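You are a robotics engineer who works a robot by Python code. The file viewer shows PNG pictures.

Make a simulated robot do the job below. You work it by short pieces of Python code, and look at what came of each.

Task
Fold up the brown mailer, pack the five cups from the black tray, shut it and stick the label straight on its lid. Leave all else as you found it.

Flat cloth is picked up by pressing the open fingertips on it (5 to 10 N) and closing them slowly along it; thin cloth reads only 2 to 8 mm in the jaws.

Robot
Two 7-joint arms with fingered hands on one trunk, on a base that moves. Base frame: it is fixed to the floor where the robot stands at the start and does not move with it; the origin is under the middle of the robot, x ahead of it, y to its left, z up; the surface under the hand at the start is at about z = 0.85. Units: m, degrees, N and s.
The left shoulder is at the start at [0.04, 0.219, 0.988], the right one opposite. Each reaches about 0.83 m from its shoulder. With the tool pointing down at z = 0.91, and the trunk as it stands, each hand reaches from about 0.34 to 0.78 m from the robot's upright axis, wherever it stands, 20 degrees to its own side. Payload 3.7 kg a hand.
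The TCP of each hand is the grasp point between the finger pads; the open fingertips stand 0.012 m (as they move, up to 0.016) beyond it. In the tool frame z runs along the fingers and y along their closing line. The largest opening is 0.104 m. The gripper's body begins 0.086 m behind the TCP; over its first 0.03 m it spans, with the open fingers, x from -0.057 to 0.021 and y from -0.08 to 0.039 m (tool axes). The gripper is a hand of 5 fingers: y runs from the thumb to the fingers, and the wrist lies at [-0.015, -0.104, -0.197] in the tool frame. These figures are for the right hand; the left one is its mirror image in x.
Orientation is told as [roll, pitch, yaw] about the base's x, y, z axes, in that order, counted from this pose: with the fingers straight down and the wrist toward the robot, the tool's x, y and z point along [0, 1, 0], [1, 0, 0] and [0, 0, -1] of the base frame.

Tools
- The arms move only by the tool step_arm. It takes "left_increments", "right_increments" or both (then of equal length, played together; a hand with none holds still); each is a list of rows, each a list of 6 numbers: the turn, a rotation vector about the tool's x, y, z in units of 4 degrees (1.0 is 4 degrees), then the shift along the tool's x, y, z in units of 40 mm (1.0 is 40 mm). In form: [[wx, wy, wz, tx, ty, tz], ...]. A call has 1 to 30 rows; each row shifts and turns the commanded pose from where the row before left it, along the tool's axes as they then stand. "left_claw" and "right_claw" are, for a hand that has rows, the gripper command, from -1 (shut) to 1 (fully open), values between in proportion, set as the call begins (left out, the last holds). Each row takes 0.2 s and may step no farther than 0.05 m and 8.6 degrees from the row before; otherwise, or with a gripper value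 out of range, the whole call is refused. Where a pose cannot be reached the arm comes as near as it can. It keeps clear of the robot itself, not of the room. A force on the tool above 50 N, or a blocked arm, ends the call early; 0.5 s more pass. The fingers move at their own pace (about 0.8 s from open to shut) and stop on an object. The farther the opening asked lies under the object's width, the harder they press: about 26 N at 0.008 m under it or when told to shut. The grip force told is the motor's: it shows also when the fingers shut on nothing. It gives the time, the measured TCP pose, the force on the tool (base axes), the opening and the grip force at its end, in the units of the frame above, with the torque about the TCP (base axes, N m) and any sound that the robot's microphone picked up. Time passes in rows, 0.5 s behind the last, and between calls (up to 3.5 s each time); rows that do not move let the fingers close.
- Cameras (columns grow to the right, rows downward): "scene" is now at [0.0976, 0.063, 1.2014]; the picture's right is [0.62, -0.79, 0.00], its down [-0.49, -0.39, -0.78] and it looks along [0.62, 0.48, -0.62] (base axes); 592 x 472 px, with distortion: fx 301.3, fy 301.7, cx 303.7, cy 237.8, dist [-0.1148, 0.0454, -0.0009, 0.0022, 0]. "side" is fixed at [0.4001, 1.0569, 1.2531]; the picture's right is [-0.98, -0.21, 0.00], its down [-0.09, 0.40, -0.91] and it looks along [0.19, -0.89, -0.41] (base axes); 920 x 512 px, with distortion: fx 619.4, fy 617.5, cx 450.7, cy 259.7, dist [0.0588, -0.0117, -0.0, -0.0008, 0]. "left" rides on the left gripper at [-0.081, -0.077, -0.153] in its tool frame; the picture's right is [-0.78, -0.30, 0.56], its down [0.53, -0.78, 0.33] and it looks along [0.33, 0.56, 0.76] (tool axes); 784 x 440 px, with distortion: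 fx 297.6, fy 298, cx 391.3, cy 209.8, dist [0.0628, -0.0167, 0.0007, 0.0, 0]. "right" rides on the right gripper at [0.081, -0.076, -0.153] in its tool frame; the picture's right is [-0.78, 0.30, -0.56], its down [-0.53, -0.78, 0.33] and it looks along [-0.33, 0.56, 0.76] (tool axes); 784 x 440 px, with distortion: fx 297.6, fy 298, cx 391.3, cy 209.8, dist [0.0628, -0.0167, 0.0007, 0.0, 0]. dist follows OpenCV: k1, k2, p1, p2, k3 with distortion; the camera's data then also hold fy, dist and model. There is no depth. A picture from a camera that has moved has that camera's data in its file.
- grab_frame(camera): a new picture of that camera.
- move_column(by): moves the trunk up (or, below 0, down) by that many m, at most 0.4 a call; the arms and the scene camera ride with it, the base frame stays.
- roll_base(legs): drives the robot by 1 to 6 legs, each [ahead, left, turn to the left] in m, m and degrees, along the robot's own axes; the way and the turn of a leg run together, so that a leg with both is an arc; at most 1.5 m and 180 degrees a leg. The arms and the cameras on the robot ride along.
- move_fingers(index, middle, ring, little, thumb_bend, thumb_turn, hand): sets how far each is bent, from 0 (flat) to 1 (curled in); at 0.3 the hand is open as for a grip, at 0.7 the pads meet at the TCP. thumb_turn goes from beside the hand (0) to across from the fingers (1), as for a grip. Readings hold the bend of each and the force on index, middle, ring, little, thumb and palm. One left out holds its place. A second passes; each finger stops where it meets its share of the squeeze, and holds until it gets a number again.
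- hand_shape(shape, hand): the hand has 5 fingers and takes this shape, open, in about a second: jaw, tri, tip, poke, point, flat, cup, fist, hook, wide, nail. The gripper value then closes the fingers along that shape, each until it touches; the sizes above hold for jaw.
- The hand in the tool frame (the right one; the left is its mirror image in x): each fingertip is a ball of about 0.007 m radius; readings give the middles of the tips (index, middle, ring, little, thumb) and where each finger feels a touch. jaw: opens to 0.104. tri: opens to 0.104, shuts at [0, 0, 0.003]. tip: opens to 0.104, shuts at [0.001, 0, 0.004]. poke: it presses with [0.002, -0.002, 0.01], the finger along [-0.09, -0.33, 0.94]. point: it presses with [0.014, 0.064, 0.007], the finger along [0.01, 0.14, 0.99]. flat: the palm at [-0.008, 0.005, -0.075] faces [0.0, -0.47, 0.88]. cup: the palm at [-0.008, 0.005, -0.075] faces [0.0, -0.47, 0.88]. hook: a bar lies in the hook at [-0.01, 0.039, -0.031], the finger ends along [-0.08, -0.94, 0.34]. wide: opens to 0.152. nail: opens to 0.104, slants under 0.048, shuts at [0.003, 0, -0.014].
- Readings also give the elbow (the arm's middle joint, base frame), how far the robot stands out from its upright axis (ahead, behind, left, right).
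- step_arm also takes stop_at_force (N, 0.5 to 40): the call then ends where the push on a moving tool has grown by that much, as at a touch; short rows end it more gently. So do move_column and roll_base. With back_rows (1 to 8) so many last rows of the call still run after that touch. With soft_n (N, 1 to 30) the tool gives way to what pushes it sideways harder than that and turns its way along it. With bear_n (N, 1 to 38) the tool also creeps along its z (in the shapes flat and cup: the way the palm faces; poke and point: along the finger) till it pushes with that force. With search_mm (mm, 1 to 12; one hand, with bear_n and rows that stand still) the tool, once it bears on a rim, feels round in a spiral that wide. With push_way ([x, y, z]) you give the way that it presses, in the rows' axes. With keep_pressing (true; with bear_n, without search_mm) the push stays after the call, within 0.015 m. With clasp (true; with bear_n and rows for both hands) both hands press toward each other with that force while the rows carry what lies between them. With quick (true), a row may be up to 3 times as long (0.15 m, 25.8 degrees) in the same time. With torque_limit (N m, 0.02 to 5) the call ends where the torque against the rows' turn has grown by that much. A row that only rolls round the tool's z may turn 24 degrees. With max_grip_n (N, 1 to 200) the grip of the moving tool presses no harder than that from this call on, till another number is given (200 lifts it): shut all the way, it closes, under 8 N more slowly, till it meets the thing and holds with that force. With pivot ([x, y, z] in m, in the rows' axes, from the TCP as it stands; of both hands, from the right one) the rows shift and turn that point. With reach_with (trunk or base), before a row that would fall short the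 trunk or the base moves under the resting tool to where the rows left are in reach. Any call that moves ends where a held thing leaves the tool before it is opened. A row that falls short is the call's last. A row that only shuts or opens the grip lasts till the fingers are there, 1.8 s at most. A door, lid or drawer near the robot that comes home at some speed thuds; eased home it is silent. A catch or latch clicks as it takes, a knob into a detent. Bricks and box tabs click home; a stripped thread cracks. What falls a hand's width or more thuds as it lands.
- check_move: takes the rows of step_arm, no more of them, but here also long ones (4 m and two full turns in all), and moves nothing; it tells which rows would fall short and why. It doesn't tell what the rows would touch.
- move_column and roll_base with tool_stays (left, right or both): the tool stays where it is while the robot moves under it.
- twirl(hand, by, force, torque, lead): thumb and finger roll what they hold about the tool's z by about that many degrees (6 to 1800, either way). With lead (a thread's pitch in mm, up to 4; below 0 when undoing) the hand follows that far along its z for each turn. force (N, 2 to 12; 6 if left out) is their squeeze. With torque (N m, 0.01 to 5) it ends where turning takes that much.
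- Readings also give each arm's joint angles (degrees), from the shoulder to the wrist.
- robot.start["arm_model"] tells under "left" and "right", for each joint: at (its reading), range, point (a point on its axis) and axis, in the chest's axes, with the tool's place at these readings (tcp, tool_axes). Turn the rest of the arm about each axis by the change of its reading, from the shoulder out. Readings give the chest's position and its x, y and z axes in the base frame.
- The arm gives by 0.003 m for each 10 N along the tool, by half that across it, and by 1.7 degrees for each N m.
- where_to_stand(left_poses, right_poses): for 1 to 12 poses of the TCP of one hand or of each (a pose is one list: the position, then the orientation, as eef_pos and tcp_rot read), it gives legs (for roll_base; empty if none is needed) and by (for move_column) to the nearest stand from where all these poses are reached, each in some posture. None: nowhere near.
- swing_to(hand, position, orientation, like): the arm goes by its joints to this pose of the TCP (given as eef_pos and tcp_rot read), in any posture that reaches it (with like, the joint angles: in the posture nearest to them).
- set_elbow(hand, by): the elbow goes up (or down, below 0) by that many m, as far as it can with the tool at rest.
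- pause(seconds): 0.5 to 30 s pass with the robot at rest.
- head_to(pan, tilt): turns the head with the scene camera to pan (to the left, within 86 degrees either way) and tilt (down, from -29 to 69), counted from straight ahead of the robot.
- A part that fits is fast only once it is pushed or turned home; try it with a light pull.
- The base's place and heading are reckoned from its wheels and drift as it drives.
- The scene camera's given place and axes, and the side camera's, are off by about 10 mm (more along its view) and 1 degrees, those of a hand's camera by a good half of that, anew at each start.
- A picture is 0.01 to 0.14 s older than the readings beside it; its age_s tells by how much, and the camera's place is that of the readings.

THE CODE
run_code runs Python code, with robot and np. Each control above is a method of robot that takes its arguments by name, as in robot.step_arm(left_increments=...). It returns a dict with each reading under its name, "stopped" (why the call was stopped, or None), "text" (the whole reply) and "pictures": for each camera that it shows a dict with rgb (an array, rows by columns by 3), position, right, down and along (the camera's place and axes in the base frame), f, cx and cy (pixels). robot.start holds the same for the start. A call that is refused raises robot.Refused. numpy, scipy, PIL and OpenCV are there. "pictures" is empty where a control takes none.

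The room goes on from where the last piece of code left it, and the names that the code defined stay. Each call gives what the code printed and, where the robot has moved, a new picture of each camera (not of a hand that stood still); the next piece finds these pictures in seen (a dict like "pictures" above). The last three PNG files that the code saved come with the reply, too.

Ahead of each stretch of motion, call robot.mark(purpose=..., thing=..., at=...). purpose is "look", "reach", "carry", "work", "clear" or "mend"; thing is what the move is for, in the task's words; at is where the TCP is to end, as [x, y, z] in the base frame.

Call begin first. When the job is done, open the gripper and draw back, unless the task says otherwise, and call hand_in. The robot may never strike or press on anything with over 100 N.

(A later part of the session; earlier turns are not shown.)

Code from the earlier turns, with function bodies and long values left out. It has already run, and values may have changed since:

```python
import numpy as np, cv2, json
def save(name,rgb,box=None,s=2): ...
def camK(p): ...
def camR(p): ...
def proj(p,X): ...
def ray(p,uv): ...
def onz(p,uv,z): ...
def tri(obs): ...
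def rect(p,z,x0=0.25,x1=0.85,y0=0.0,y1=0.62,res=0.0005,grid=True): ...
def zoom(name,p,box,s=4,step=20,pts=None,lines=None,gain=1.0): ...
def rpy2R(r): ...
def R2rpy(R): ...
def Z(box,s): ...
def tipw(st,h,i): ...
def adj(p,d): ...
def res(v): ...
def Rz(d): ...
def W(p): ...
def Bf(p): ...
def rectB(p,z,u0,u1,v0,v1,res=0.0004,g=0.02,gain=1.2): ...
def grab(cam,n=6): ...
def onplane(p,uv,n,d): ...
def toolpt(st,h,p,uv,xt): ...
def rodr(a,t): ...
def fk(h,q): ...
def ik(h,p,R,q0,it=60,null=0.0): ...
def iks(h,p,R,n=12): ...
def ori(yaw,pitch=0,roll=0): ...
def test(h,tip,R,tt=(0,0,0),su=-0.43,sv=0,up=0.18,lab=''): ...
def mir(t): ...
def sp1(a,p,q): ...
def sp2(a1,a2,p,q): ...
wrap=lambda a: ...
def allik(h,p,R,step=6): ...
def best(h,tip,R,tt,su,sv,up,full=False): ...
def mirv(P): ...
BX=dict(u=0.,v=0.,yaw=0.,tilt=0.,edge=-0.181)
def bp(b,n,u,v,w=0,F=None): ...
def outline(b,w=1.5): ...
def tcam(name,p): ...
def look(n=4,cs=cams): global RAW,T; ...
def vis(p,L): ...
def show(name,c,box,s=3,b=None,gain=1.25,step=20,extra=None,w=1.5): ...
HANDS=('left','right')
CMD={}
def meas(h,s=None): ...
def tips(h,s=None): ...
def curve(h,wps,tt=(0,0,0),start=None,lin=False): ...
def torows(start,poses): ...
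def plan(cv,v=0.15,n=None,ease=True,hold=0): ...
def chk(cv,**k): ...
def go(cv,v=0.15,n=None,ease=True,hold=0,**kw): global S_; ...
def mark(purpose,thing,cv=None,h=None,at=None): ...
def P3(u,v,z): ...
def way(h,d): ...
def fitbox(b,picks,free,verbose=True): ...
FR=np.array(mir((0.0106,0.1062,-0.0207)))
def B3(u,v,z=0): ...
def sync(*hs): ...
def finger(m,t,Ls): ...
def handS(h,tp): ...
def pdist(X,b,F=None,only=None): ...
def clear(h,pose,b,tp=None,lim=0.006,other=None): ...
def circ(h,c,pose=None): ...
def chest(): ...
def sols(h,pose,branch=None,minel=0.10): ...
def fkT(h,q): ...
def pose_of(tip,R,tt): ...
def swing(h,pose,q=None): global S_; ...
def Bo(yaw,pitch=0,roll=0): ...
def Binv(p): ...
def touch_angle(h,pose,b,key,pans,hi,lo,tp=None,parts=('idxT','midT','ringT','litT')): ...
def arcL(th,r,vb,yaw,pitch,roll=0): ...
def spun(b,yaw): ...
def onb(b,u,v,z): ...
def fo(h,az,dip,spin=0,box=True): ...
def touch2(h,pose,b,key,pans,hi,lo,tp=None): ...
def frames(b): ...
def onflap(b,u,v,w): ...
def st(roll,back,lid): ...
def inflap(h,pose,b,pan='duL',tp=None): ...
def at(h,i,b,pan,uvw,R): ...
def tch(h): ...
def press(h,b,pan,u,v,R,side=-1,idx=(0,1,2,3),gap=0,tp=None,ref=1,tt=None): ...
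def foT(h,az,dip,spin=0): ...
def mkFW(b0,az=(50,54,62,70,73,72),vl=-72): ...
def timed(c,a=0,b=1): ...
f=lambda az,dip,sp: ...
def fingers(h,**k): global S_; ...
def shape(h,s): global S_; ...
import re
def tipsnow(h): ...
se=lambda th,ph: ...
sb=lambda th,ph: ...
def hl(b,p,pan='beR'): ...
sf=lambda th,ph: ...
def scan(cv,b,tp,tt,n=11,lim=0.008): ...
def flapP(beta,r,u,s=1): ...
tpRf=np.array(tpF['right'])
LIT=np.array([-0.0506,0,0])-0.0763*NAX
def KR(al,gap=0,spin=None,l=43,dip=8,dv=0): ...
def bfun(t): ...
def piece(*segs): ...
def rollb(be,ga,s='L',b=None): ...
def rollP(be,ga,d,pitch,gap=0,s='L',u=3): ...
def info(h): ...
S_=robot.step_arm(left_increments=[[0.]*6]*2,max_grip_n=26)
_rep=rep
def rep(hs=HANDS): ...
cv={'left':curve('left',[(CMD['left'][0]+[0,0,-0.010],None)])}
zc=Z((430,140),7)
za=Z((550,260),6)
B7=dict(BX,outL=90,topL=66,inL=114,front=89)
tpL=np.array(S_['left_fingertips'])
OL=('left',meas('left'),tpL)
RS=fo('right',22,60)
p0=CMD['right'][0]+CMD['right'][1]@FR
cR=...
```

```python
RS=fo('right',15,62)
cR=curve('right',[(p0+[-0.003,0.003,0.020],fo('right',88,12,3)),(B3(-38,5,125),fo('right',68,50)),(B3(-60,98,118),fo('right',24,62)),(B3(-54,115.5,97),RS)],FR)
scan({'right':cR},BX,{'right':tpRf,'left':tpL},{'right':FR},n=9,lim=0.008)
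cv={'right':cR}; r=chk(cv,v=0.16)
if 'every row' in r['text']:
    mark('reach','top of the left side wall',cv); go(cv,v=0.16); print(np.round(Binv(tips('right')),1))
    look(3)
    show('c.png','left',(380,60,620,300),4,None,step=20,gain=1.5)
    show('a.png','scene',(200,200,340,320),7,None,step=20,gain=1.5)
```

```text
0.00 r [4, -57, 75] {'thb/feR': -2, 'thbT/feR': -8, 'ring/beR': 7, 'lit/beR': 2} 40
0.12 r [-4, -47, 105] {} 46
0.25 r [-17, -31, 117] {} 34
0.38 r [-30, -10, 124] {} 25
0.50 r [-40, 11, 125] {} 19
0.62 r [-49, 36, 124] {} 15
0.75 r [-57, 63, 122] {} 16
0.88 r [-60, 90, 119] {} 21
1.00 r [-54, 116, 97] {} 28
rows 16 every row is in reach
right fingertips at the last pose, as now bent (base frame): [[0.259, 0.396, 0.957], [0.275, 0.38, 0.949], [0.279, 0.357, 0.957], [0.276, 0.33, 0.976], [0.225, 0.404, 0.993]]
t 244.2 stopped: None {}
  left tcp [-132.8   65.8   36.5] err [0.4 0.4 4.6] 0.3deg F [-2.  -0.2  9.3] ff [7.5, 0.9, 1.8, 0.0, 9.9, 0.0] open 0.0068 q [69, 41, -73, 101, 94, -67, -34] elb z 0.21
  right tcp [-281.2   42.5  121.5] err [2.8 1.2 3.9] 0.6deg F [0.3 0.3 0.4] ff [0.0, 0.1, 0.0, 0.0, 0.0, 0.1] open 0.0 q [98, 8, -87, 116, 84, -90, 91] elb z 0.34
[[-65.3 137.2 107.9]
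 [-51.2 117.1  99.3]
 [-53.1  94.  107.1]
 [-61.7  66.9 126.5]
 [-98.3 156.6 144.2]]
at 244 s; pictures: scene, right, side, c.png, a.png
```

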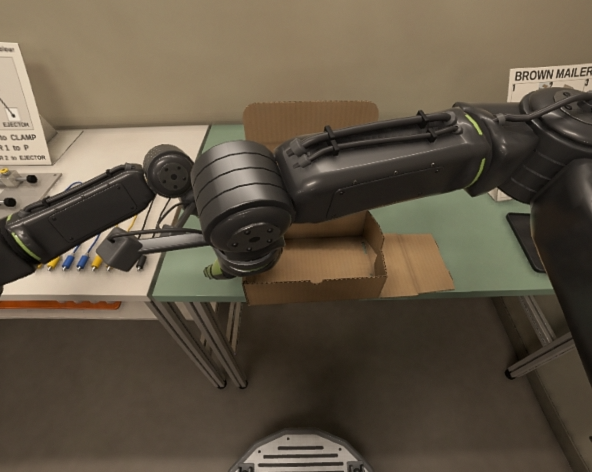

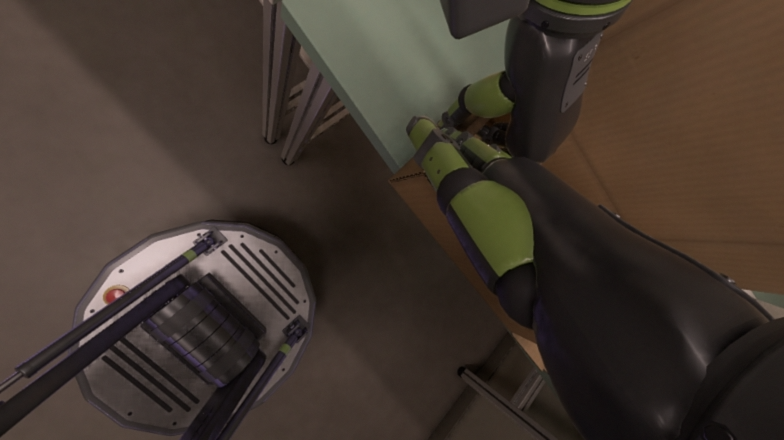

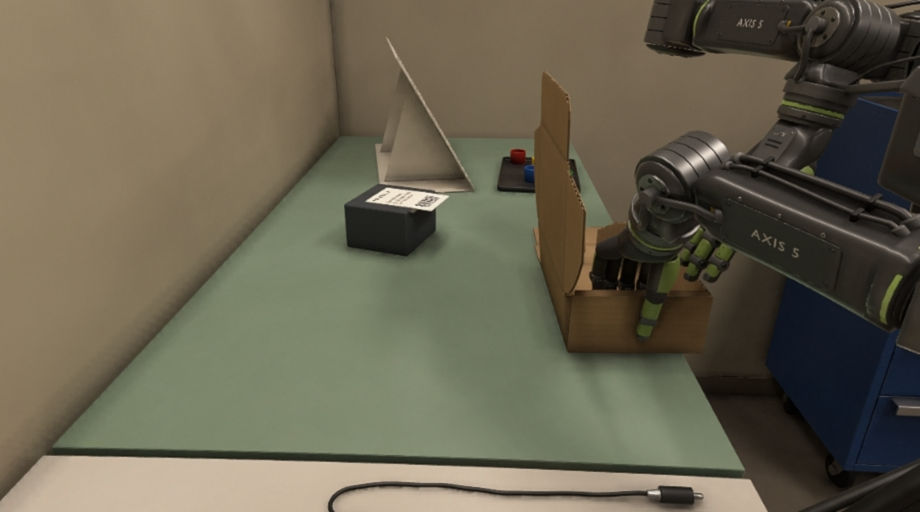

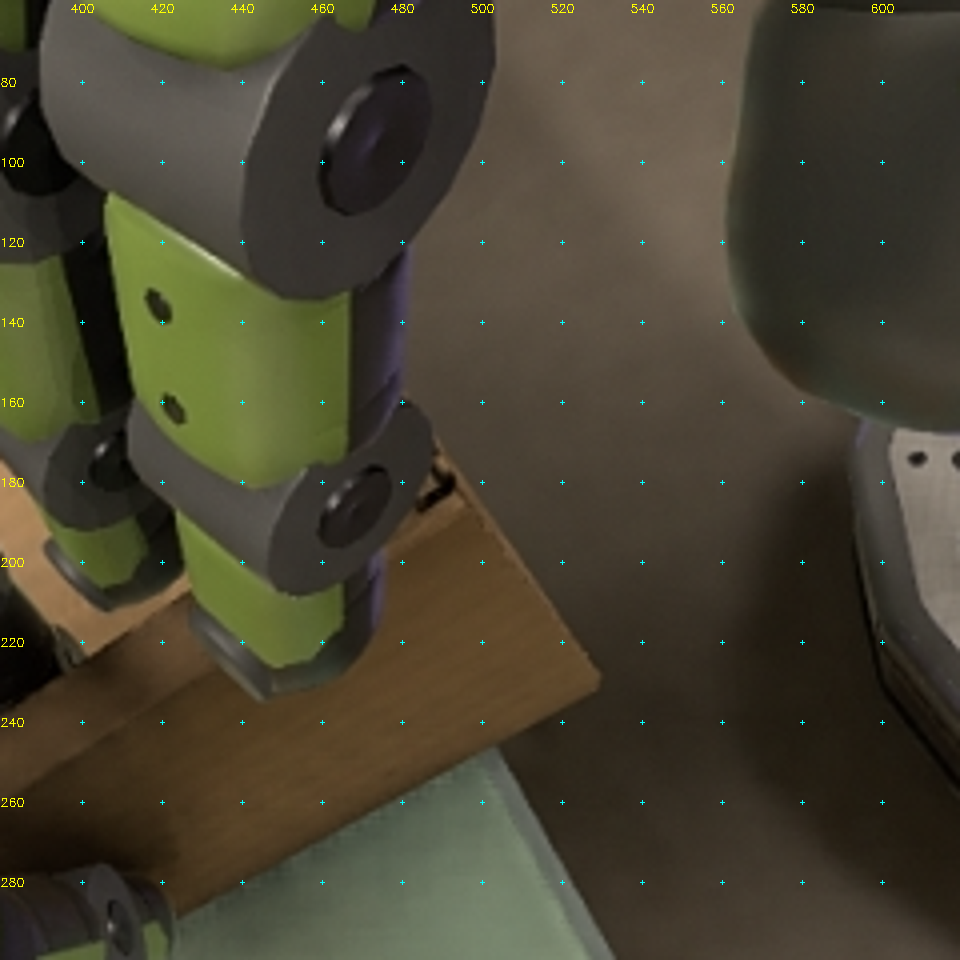

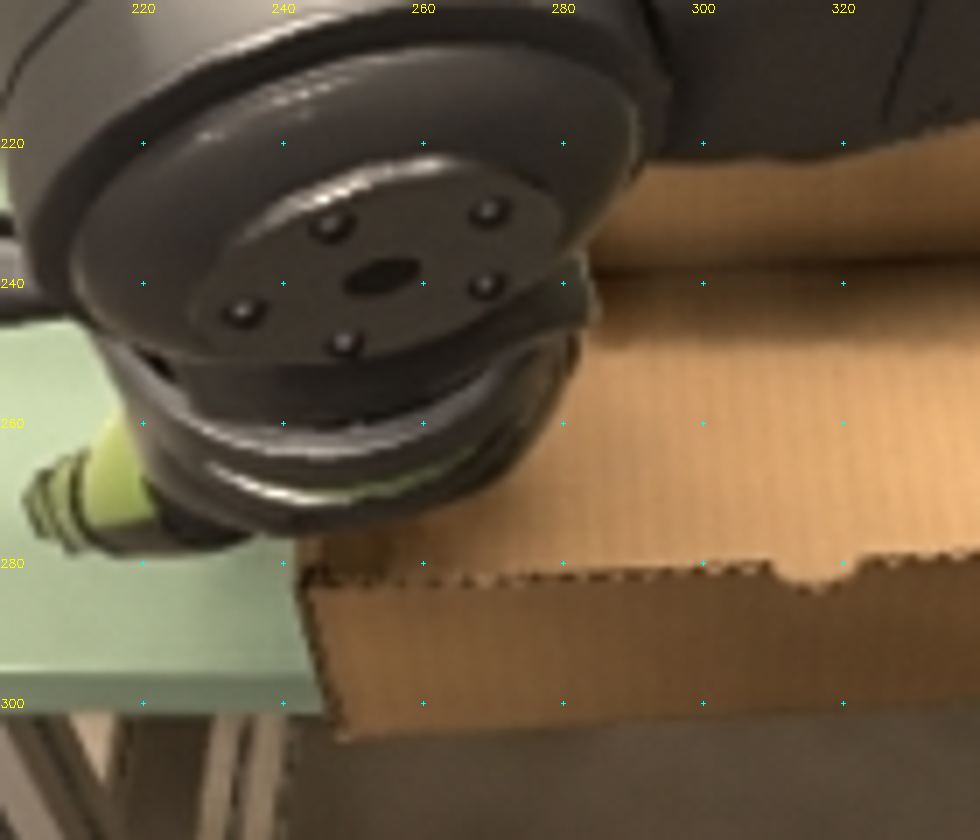

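```python
print(proj(T['left'],tips('right')[:2]))
cv={'right':curve('right',[(B3(-55,114.8,86),RS),(B3(-57,114.5,66),RS)],FR)}
mark('work','tabs of the left inner wall',cv); go(cv,n=8,ease=False,stop_at_force=18); info('right'); info('left')
look(3)
show('c.png','left',(400,130,560,290),6,None,step=20,gain=1.6)
show('a.png','side',(550,260,730,370),6,None,step=20,gain=1.6)
```

```text
[[450.21338276 214.47548656]
 [406.14672903 197.94559407]]
t 246.3 stopped: None {}
  left tcp [-130.6   67.7   35.7] err [2.6 2.3 3.8] 0.5deg F [3.5 1.4 7.3] ff [11.4, 4.5, 3.2, 0.1, 19.2, 0.0] open 0.005 q [69, 41, -73, 100, 94, -67, -35] elb z 0.22
  right tcp [-284.4   42.8   98.1] err [ 2.4  2.7 11.5] 2.7deg F [-5.  -1.6 13.3] ff [0.0, 13.7, 0.0, 0.0, 0.1, 0.0] open 0.0 q [96, 7, -90, 119, 78, -88, 95] elb z 0.33
[[0.0128, 0.0959, -0.0239], [-0.0095, 0.1082, -0.0227], [-0.0321, 0.0966, -0.0238], [-0.0559, 0.075, -0.0363], [0.0404, 0.0575, -0.0473]] [0.0, 0.0, 0.0, 0.0, 0.7, 0.0] grip 0.1
[[-68.0, 138.0, 89.0], [-52.0, 120.0, 84.0], [-56.0, 95.0, 88.0], [-65.0, 67.0, 107.0], [-103.0, 157.0, 124.0]] [None, [-0.0075, 0.1152, -0.0222], None, None, None] {}
[[-0.008, 0.002, -0.0005], [0.0108, 0.0033, 0.0014], [0.0282, 0.0018, -0.0058], [0.0431, 0.0203, -0.012], [0.0, -0.0164, 0.003]] [0.72, 0.72, 0.73, 0.62, 0.68, 1.0] grip 18.7
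[[-13.0, 114.0, 36.0], [6.0, 113.0, 34.0], [23.0, 114.0, 42.0], [38.0, 95.0, 47.0], [-5.0, 133.0, 34.0]] [[-0.0083, -0.0025, 0.0005], [0.0107, -0.0024, 0.0016], [0.0273, -0.0025, -0.0052], None, [-0.0008, -0.0104, 0.0042]] {}
at 246 s; pictures: scene, right, side, c.png, a.png
```

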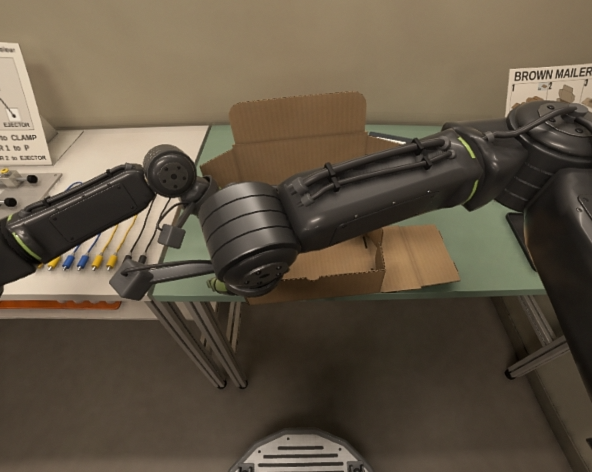

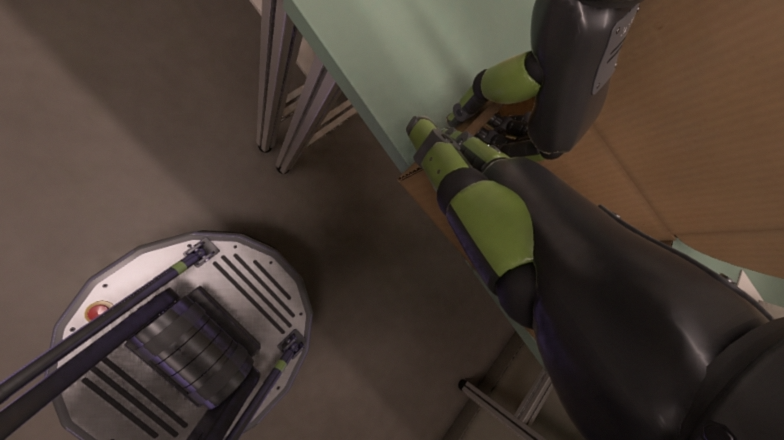

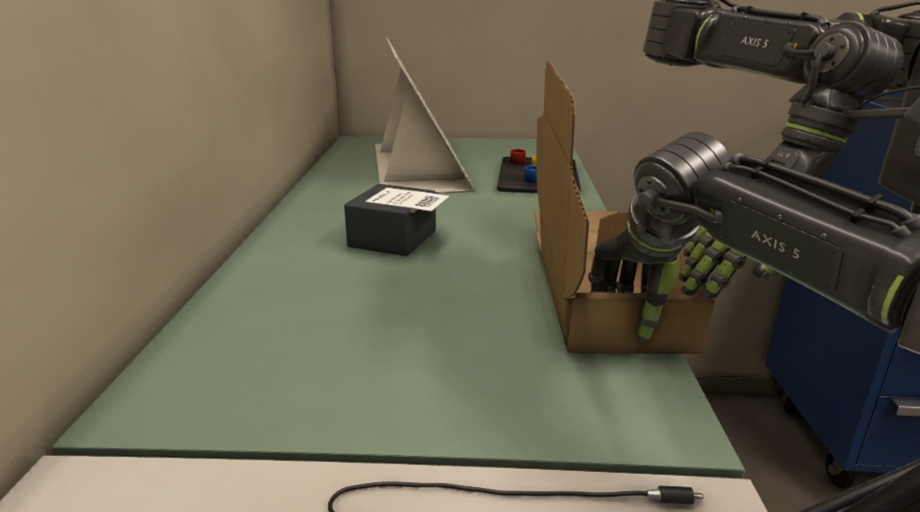

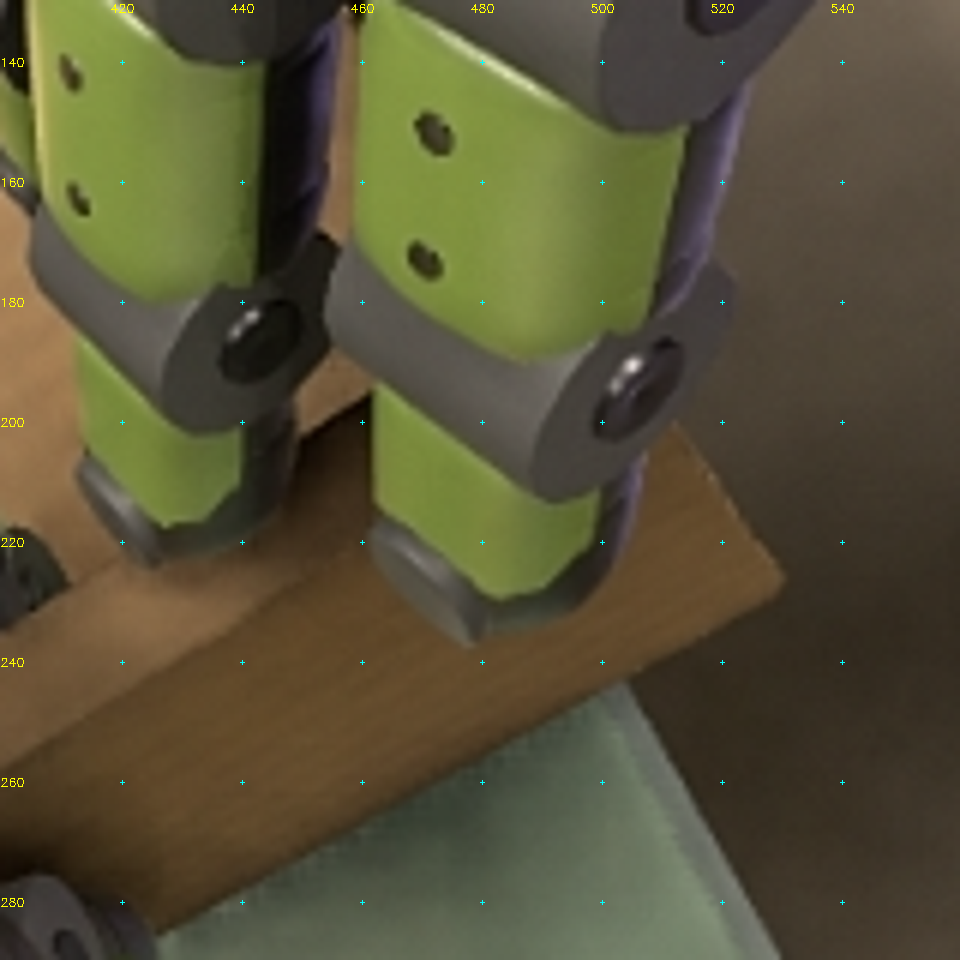

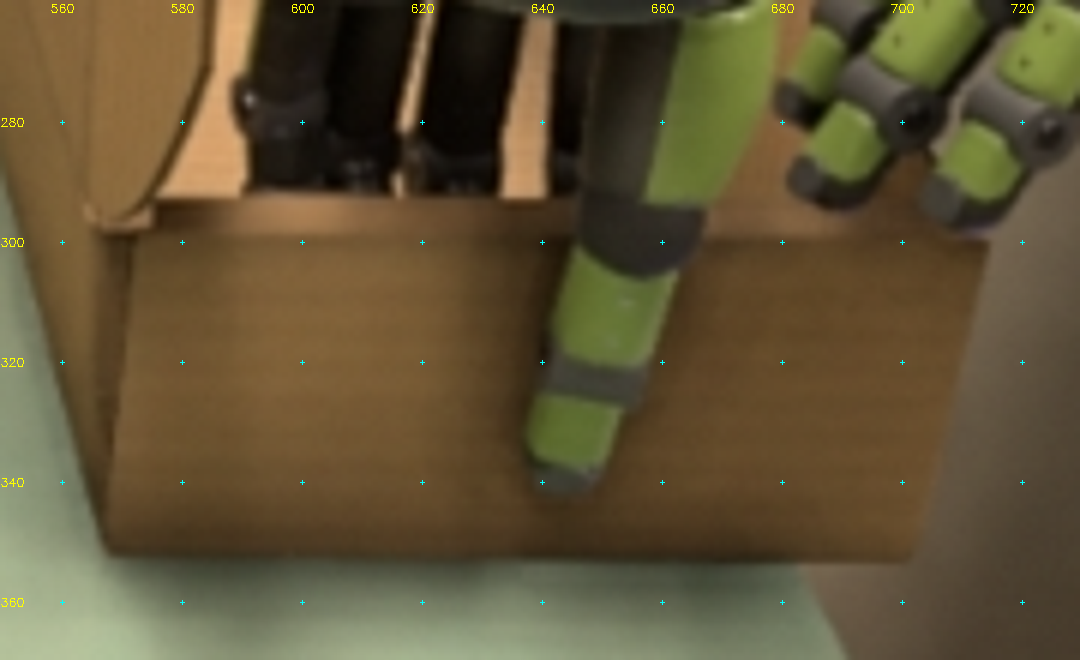

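```python
cv={'right':curve('right',[(B3(-59,110.5,63),RS),(B3(-61,109.5,56),RS)],FR),'left':curve('left',[(CMD['left'][0],None)])}
mark('work','tabs of the left inner wall',cv,'right'); go(cv,n=6,ease=False,max_grip_n=7); info('right'); info('left')
look(3)
show('c.png','left',(400,130,560,290),6,None,step=20,gain=1.6)
show('a.png','side',(550,260,730,370),6,None,step=20,gain=1.6)
show('b.png','right',(430,70,580,200),7,None,step=20,gain=2)
```

```text
t 248.0 stopped: None {}
  left tcp [-131.    63.3   35.2] err [ 2.2 -2.1  3.3] 0.5deg F [ 3.7 -4.8  3.4] ff [5.8, 1.3, 3.3, 0.0, 6.0, 0.0] open 0.0068 q [69, 41, -73, 100, 94, -67, -34] elb z 0.22
  right tcp [-286.8   39.5   91.5] err [ 3.8  4.6 14.9] 5.0deg F [-3.8 -0.3 21.3] ff [0.0, 21.9, 0.1, 0.0, 0.0, 0.0] open 0.0 q [95, 8, -92, 122, 74, -88, 96] elb z 0.33
[[0.0128, 0.0959, -0.0239], [-0.0102, 0.1108, -0.0247], [-0.0321, 0.0966, -0.0238], [-0.0559, 0.075, -0.0363], [0.0404, 0.0575, -0.0473]] [0.0, 0.0, 0.0, 0.0, 0.7, 0.0] grip 0.0
[[-71.0, 135.0, 86.0], [-51.0, 117.0, 82.0], [-58.0, 92.0, 85.0], [-68.0, 65.0, 103.0], [-107.0, 154.0, 120.0]] [None, [-0.0086, 0.1167, -0.0251], None, None, None] {}
[[-0.0072, 0.0008, 0.0], [0.0112, 0.0022, -0.0004], [0.0273, -0.0003, -0.0084], [0.0431, 0.0203, -0.012], [0.0015, -0.0182, 0.0051]] [0.73, 0.72, 0.74, 0.62, 0.7, 1.0] grip 7.7
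[[-13.0, 111.0, 35.0], [6.0, 109.0, 36.0], [22.0, 111.0, 44.0], [38.0, 90.0, 46.0], [-4.0, 130.0, 31.0]] [[-0.0081, -0.0039, -0.0014], [0.0112, -0.0051, 0.001], [0.0273, -0.0051, -0.0063], None, [0.0014, -0.0133, 0.0044]] {}
at 248 s; pictures: scene, right, side, c.png, a.png, b.png
```

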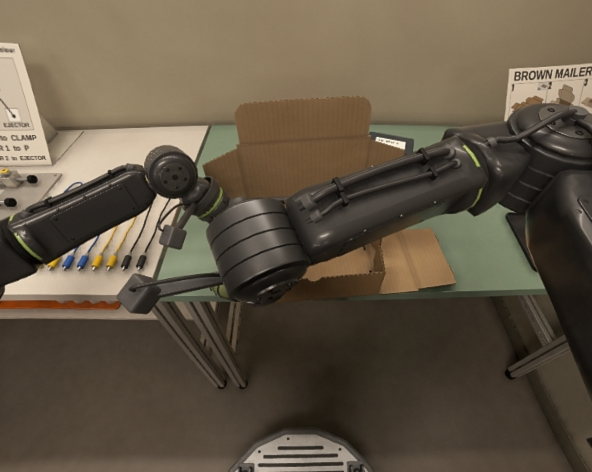

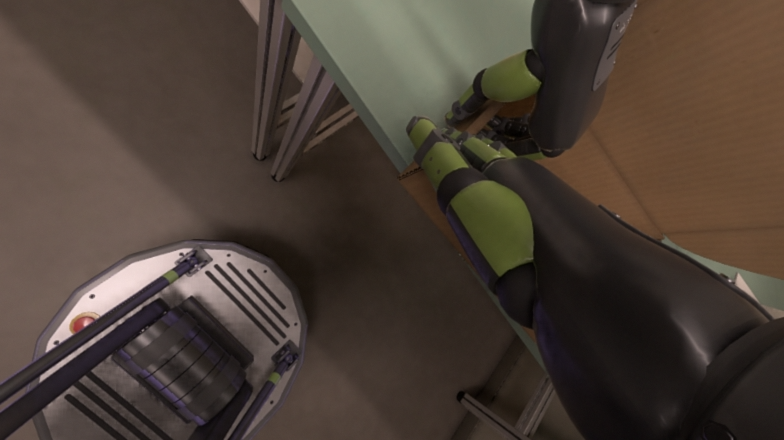

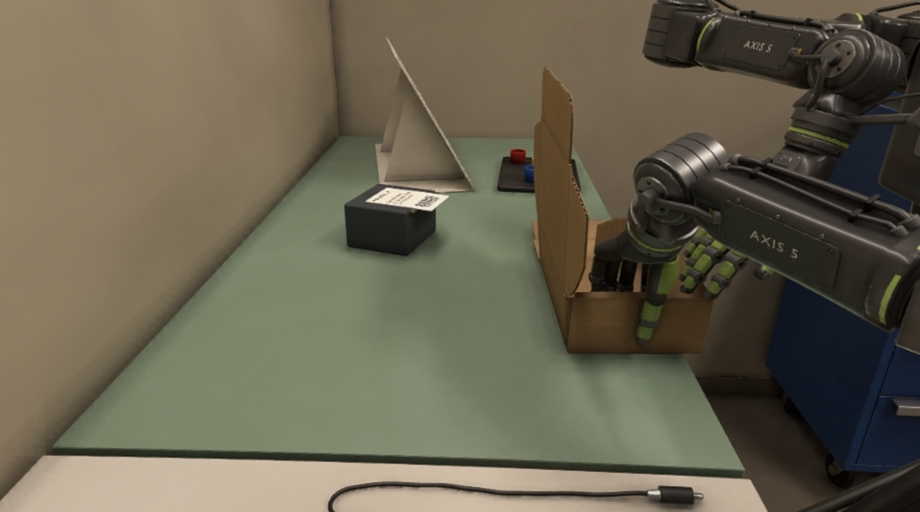

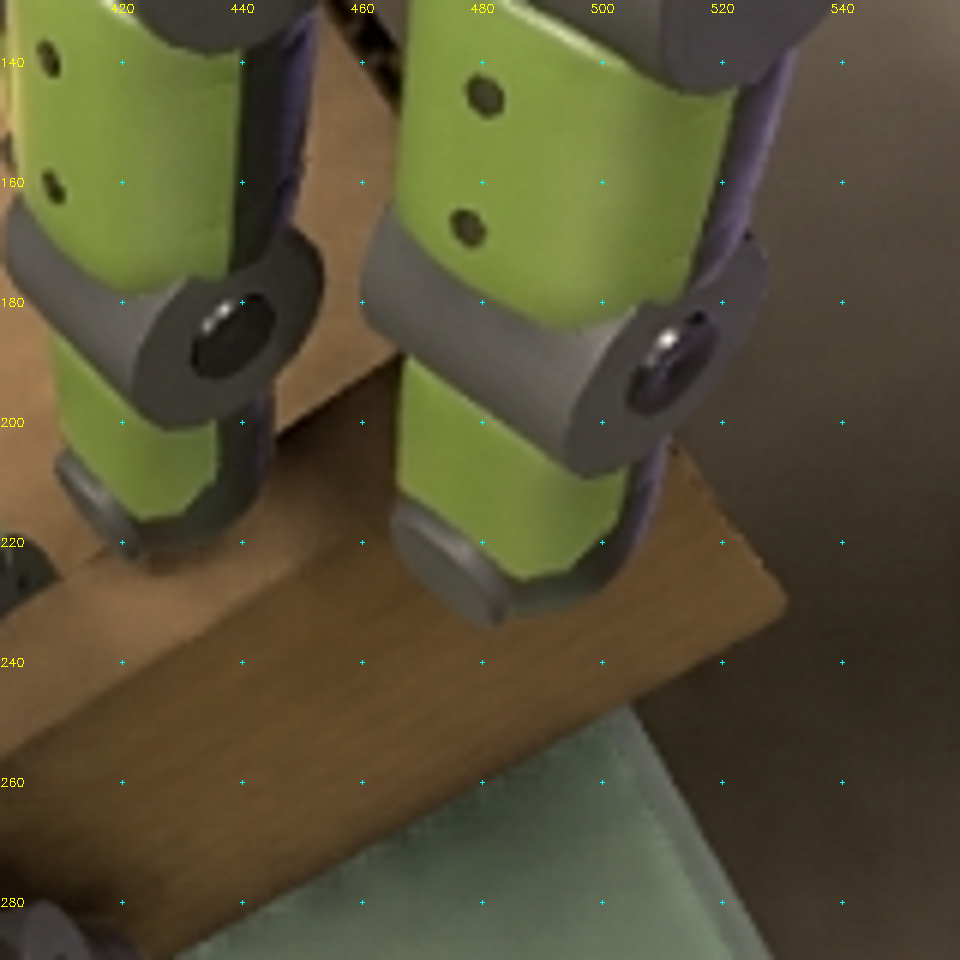

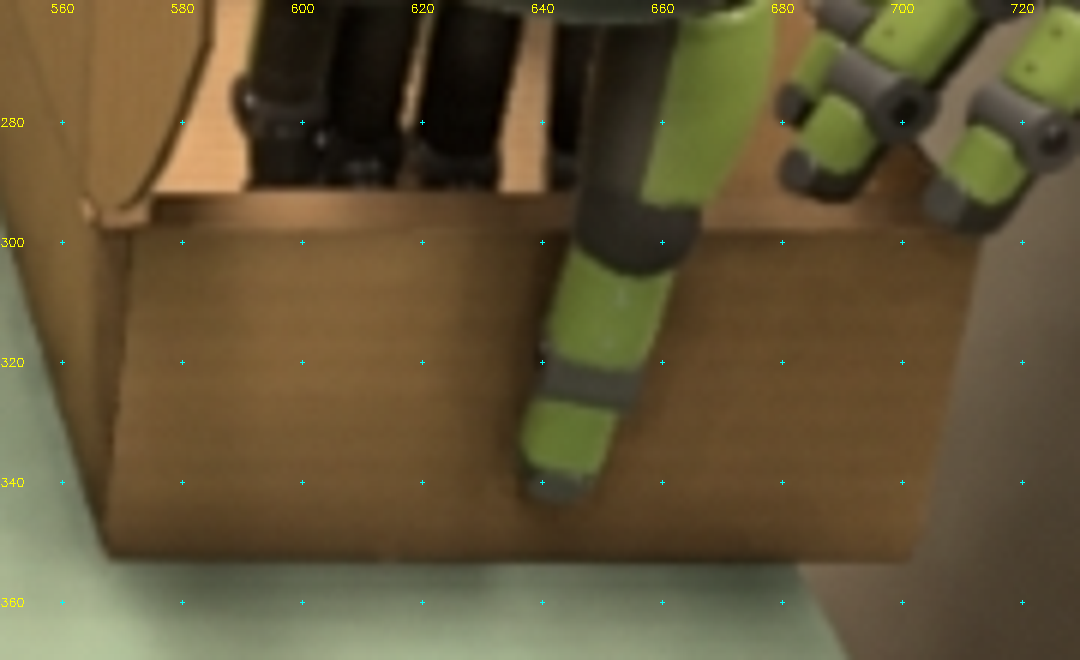

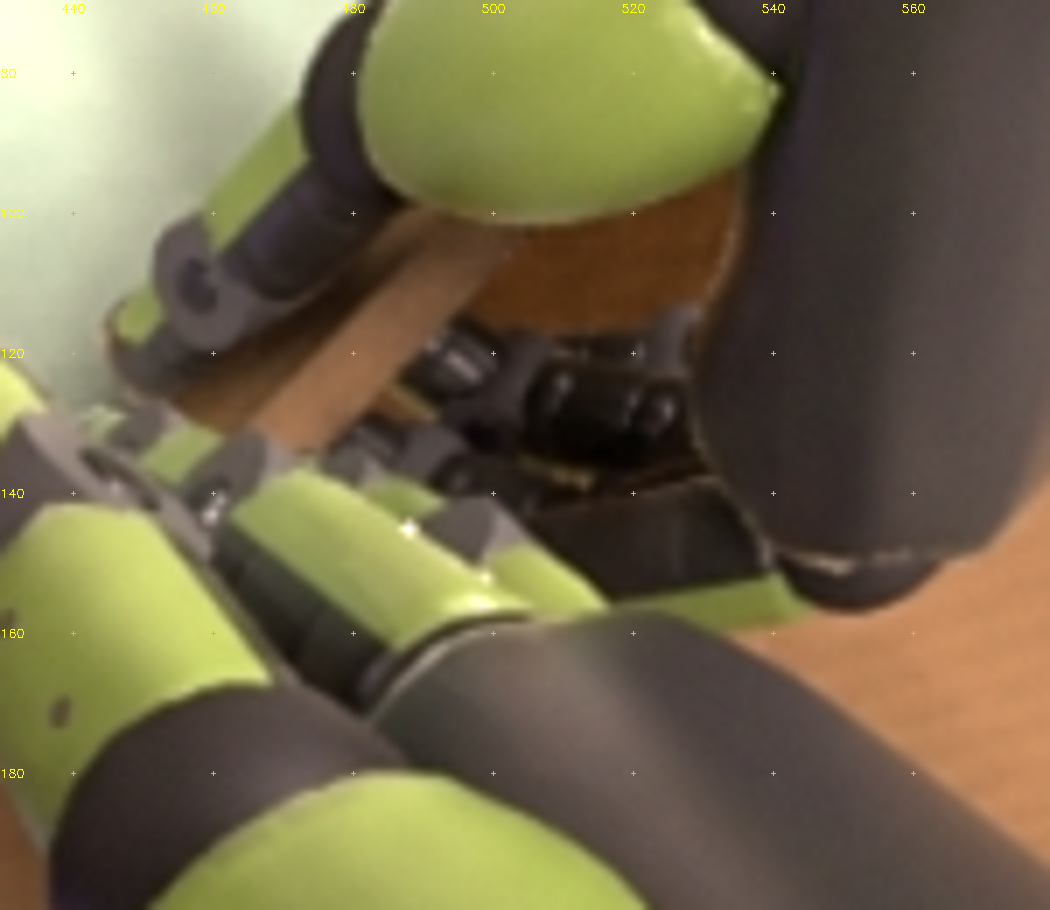

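```python
p0=CMD['right'][0]+CMD['right'][1]@FR
hov=KR(6,gap=26,spin=30,l=40,dip=12); hovF=(pose_of(*hov,LIT)[0]+hov[1]@FR,hov[1])
cR=curve('right',[(B3(-57,113,100),RS),(B3(-58,88,122),fo('right',26,61)),(B3(-30,5,135),fo('right',68,48,8)),hovF],FR)
tpL=np.array(S_['left_fingertips'])
scan({'right':cR},BX,{'right':tpRf,'left':tpL},{'right':FR},n=11,lim=0.010)
cv={'right':cR}; r=chk(cv,v=0.16)
if 'every row' in r['text']:
    mark('mend','back wall of the brown mailer',cv); go(cv,v=0.16); info('left')
    look(6)
    show('c.png','right',(200,20,640,420),2.3,BX,step=50,gain=1.5)
    show('a.png','scene',(220,200,320,320),8,None,step=20,gain=1.7)
```

```text
0.00 r [-61, 110, 56] {'idx/front': 3, 'idxT/front': 3, 'mid/front': 5, 'midT/front': 5, 'ring/front': 5, 'ringT/front': 5, 'litT/front': 3, 'idx/feL': 4, 'idxT/feL': 2, 'mid/feL': 0, 'midT/feL': 0, 'idx/outL': 0, 'idxT/outL': 0, 'mid/outL': 2, 'midT/outL': 2, 'idx/topL': 0, 'idxT/topL': 0, 'mid/topL': -3, 'midT/topL': -3, 'idx/inL': 6, 'idxT/inL': 6, 'mid/inL': -4, 'midT/inL': -4} 25
0.10 r [-57, 113, 96] {'midT/topL': 9, 'midT/inL': 9} 27
0.20 r [-58, 94, 120] {} 22
0.30 r [-56, 69, 127] {} 17
0.40 r [-49, 45, 131] {} 15
0.50 r [-39, 22, 134] {} 17
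0.60 r [-29, 4, 135] {} 23
0.70 r [-20, -12, 134] {} 29
0.80 r [-9, -26, 131] {} 38
0.90 r [3, -38, 126] {} 42
1.00 r [15, -47, 120] {} 36
rows 16 every row is in reach
right fingertips at the last pose, as now bent (base frame): [[0.358, 0.222, 0.983], [0.38, 0.236, 0.978], [0.396, 0.226, 0.961], [0.419, 0.203, 0.951], [0.339, 0.175, 0.999]]
t 252.2 stopped: None {}
  left tcp [-131.1   65.1   34.3] err [ 2.1 -0.3  2.4] 0.3deg F [0.4 0.  4.2] ff [3.5, 1.3, 1.9, 0.0, 6.5, 0.0] open 0.0073 q [69, 41, -73, 101, 94, -67, -34] elb z 0.21
  right tcp [-149.5 -175.8   72.3] err [-1.2  1.8  4.4] 0.3deg F [-1.6 -0.1 -0.7] ff [0.1, 0.1, 0.0, 0.1, 0.0, 0.0] open 0.0 q [60, 53, -66, 85, 139, -71, -53] elb z 0.20
[[-0.0072, 0.0008, 0.0], [0.0105, 0.0011, -0.0015], [0.0266, -0.0008, -0.0078], [0.0431, 0.0203, -0.012], [0.0022, -0.0192, 0.0056]] [0.73, 0.73, 0.74, 0.62, 0.7, 1.0] grip 6.7
[[-13.0, 113.0, 34.0], [5.0, 112.0, 36.0], [21.0, 114.0, 42.0], [38.0, 92.0, 45.0], [-3.0, 133.0, 30.0]] [[-0.0067, -0.0041, -0.0003], [0.0107, -0.0053, -0.0002], [0.0271, -0.0073, -0.0084], None, [0.0016, -0.0145, 0.0036]] {}
at 252 s; pictures: scene, right, side, c.png, a.png
```

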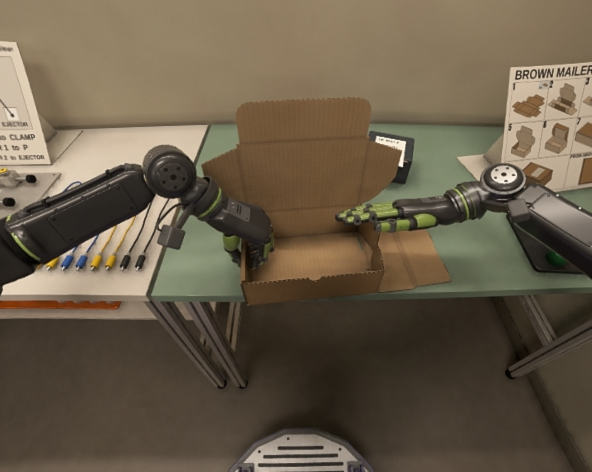

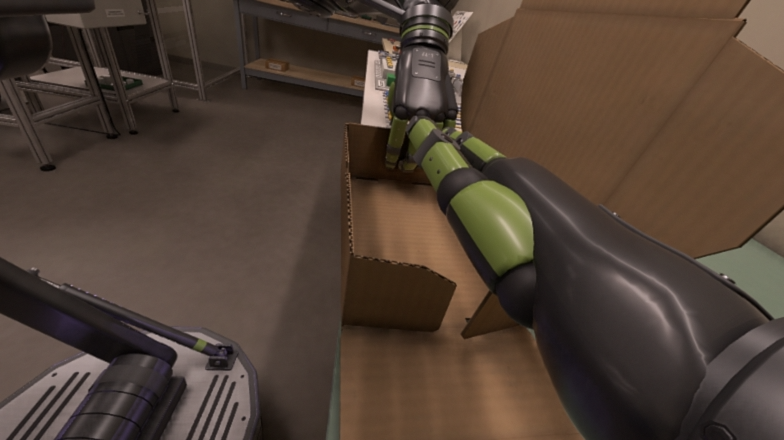

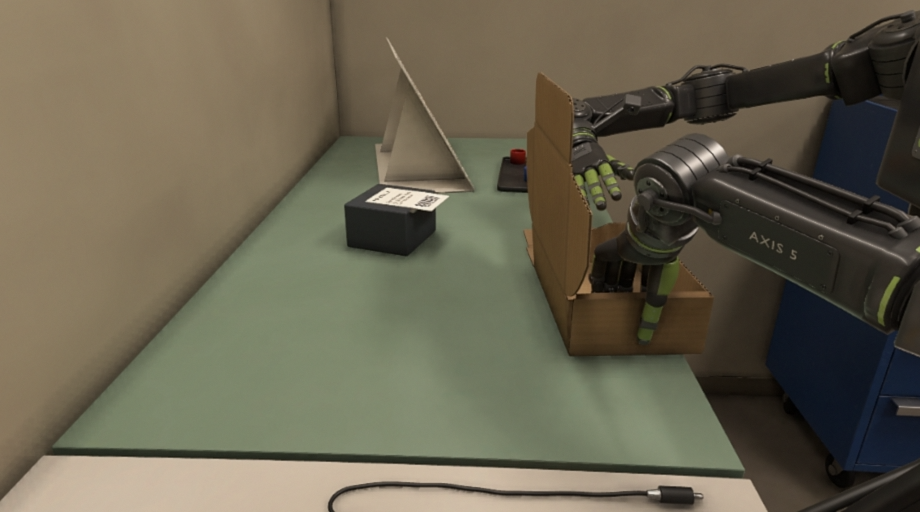

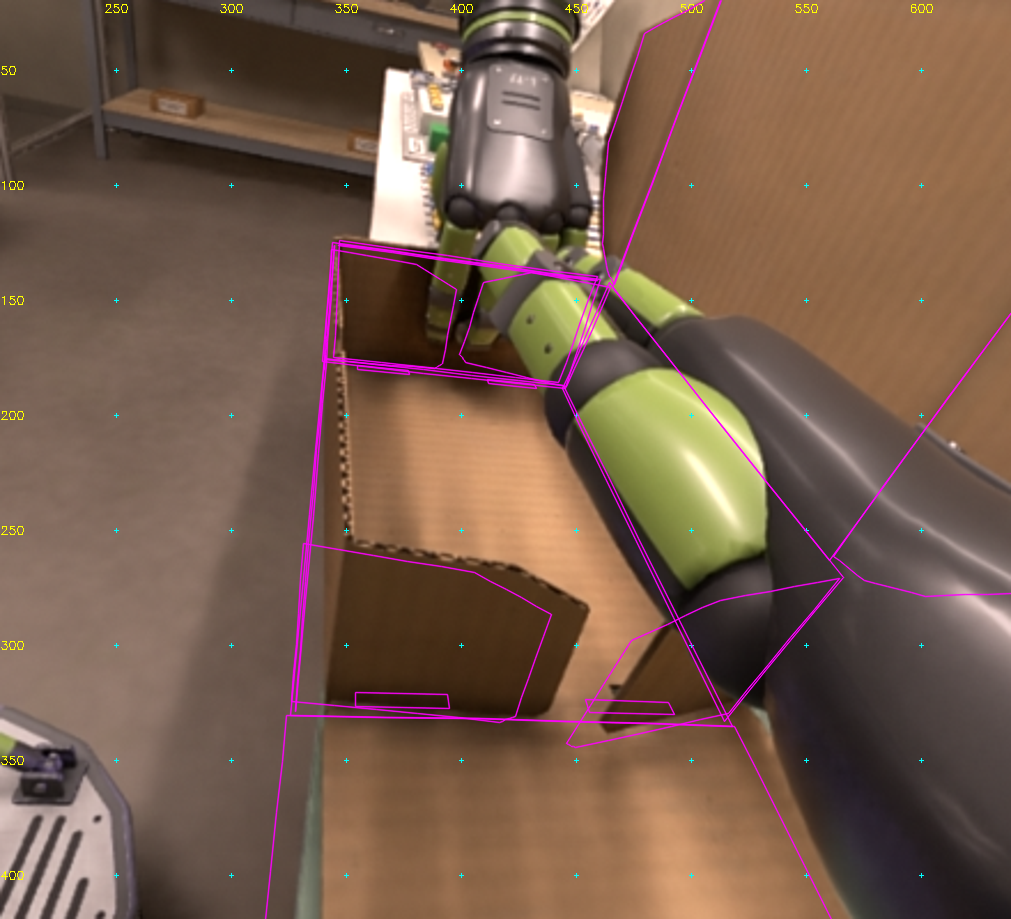

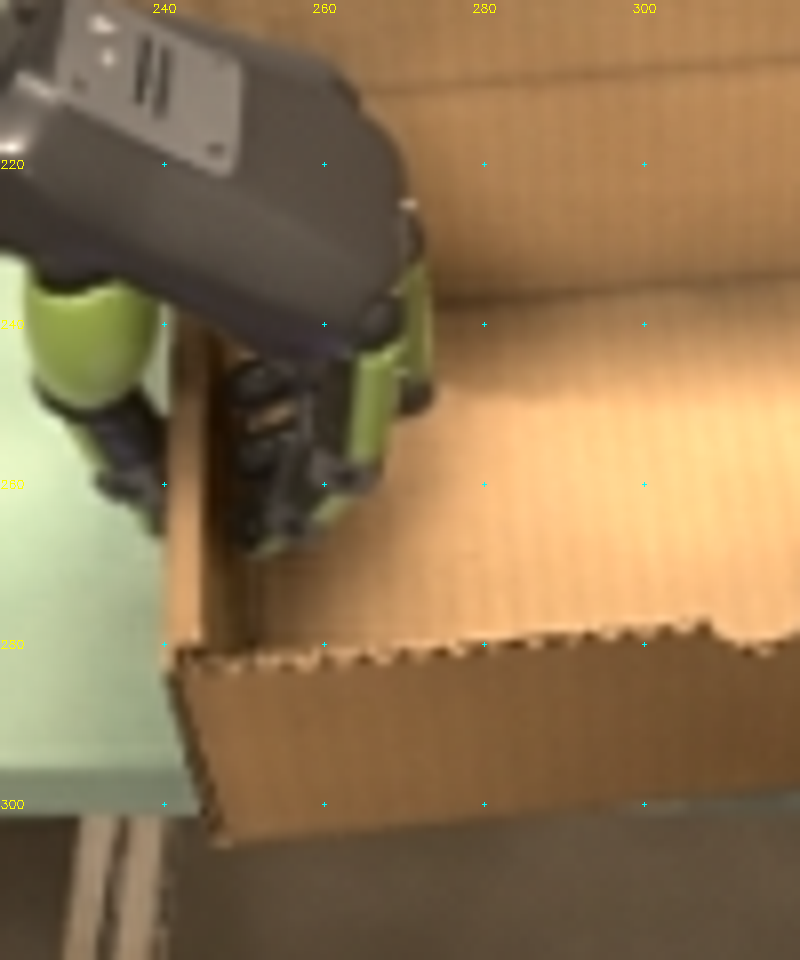

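```python
look(12,['right','left','side'])
show('c.png','right',(338,115,438,195),10,None,step=20,gain=2.4)
show('b.png','left',(430,140,560,270),7,None,step=20,gain=1.6)
show('a.png','side',(550,260,730,370),6,None,step=20,gain=1.6)
```

```text
at 252 s; pictures: c.png, b.png, a.png
```

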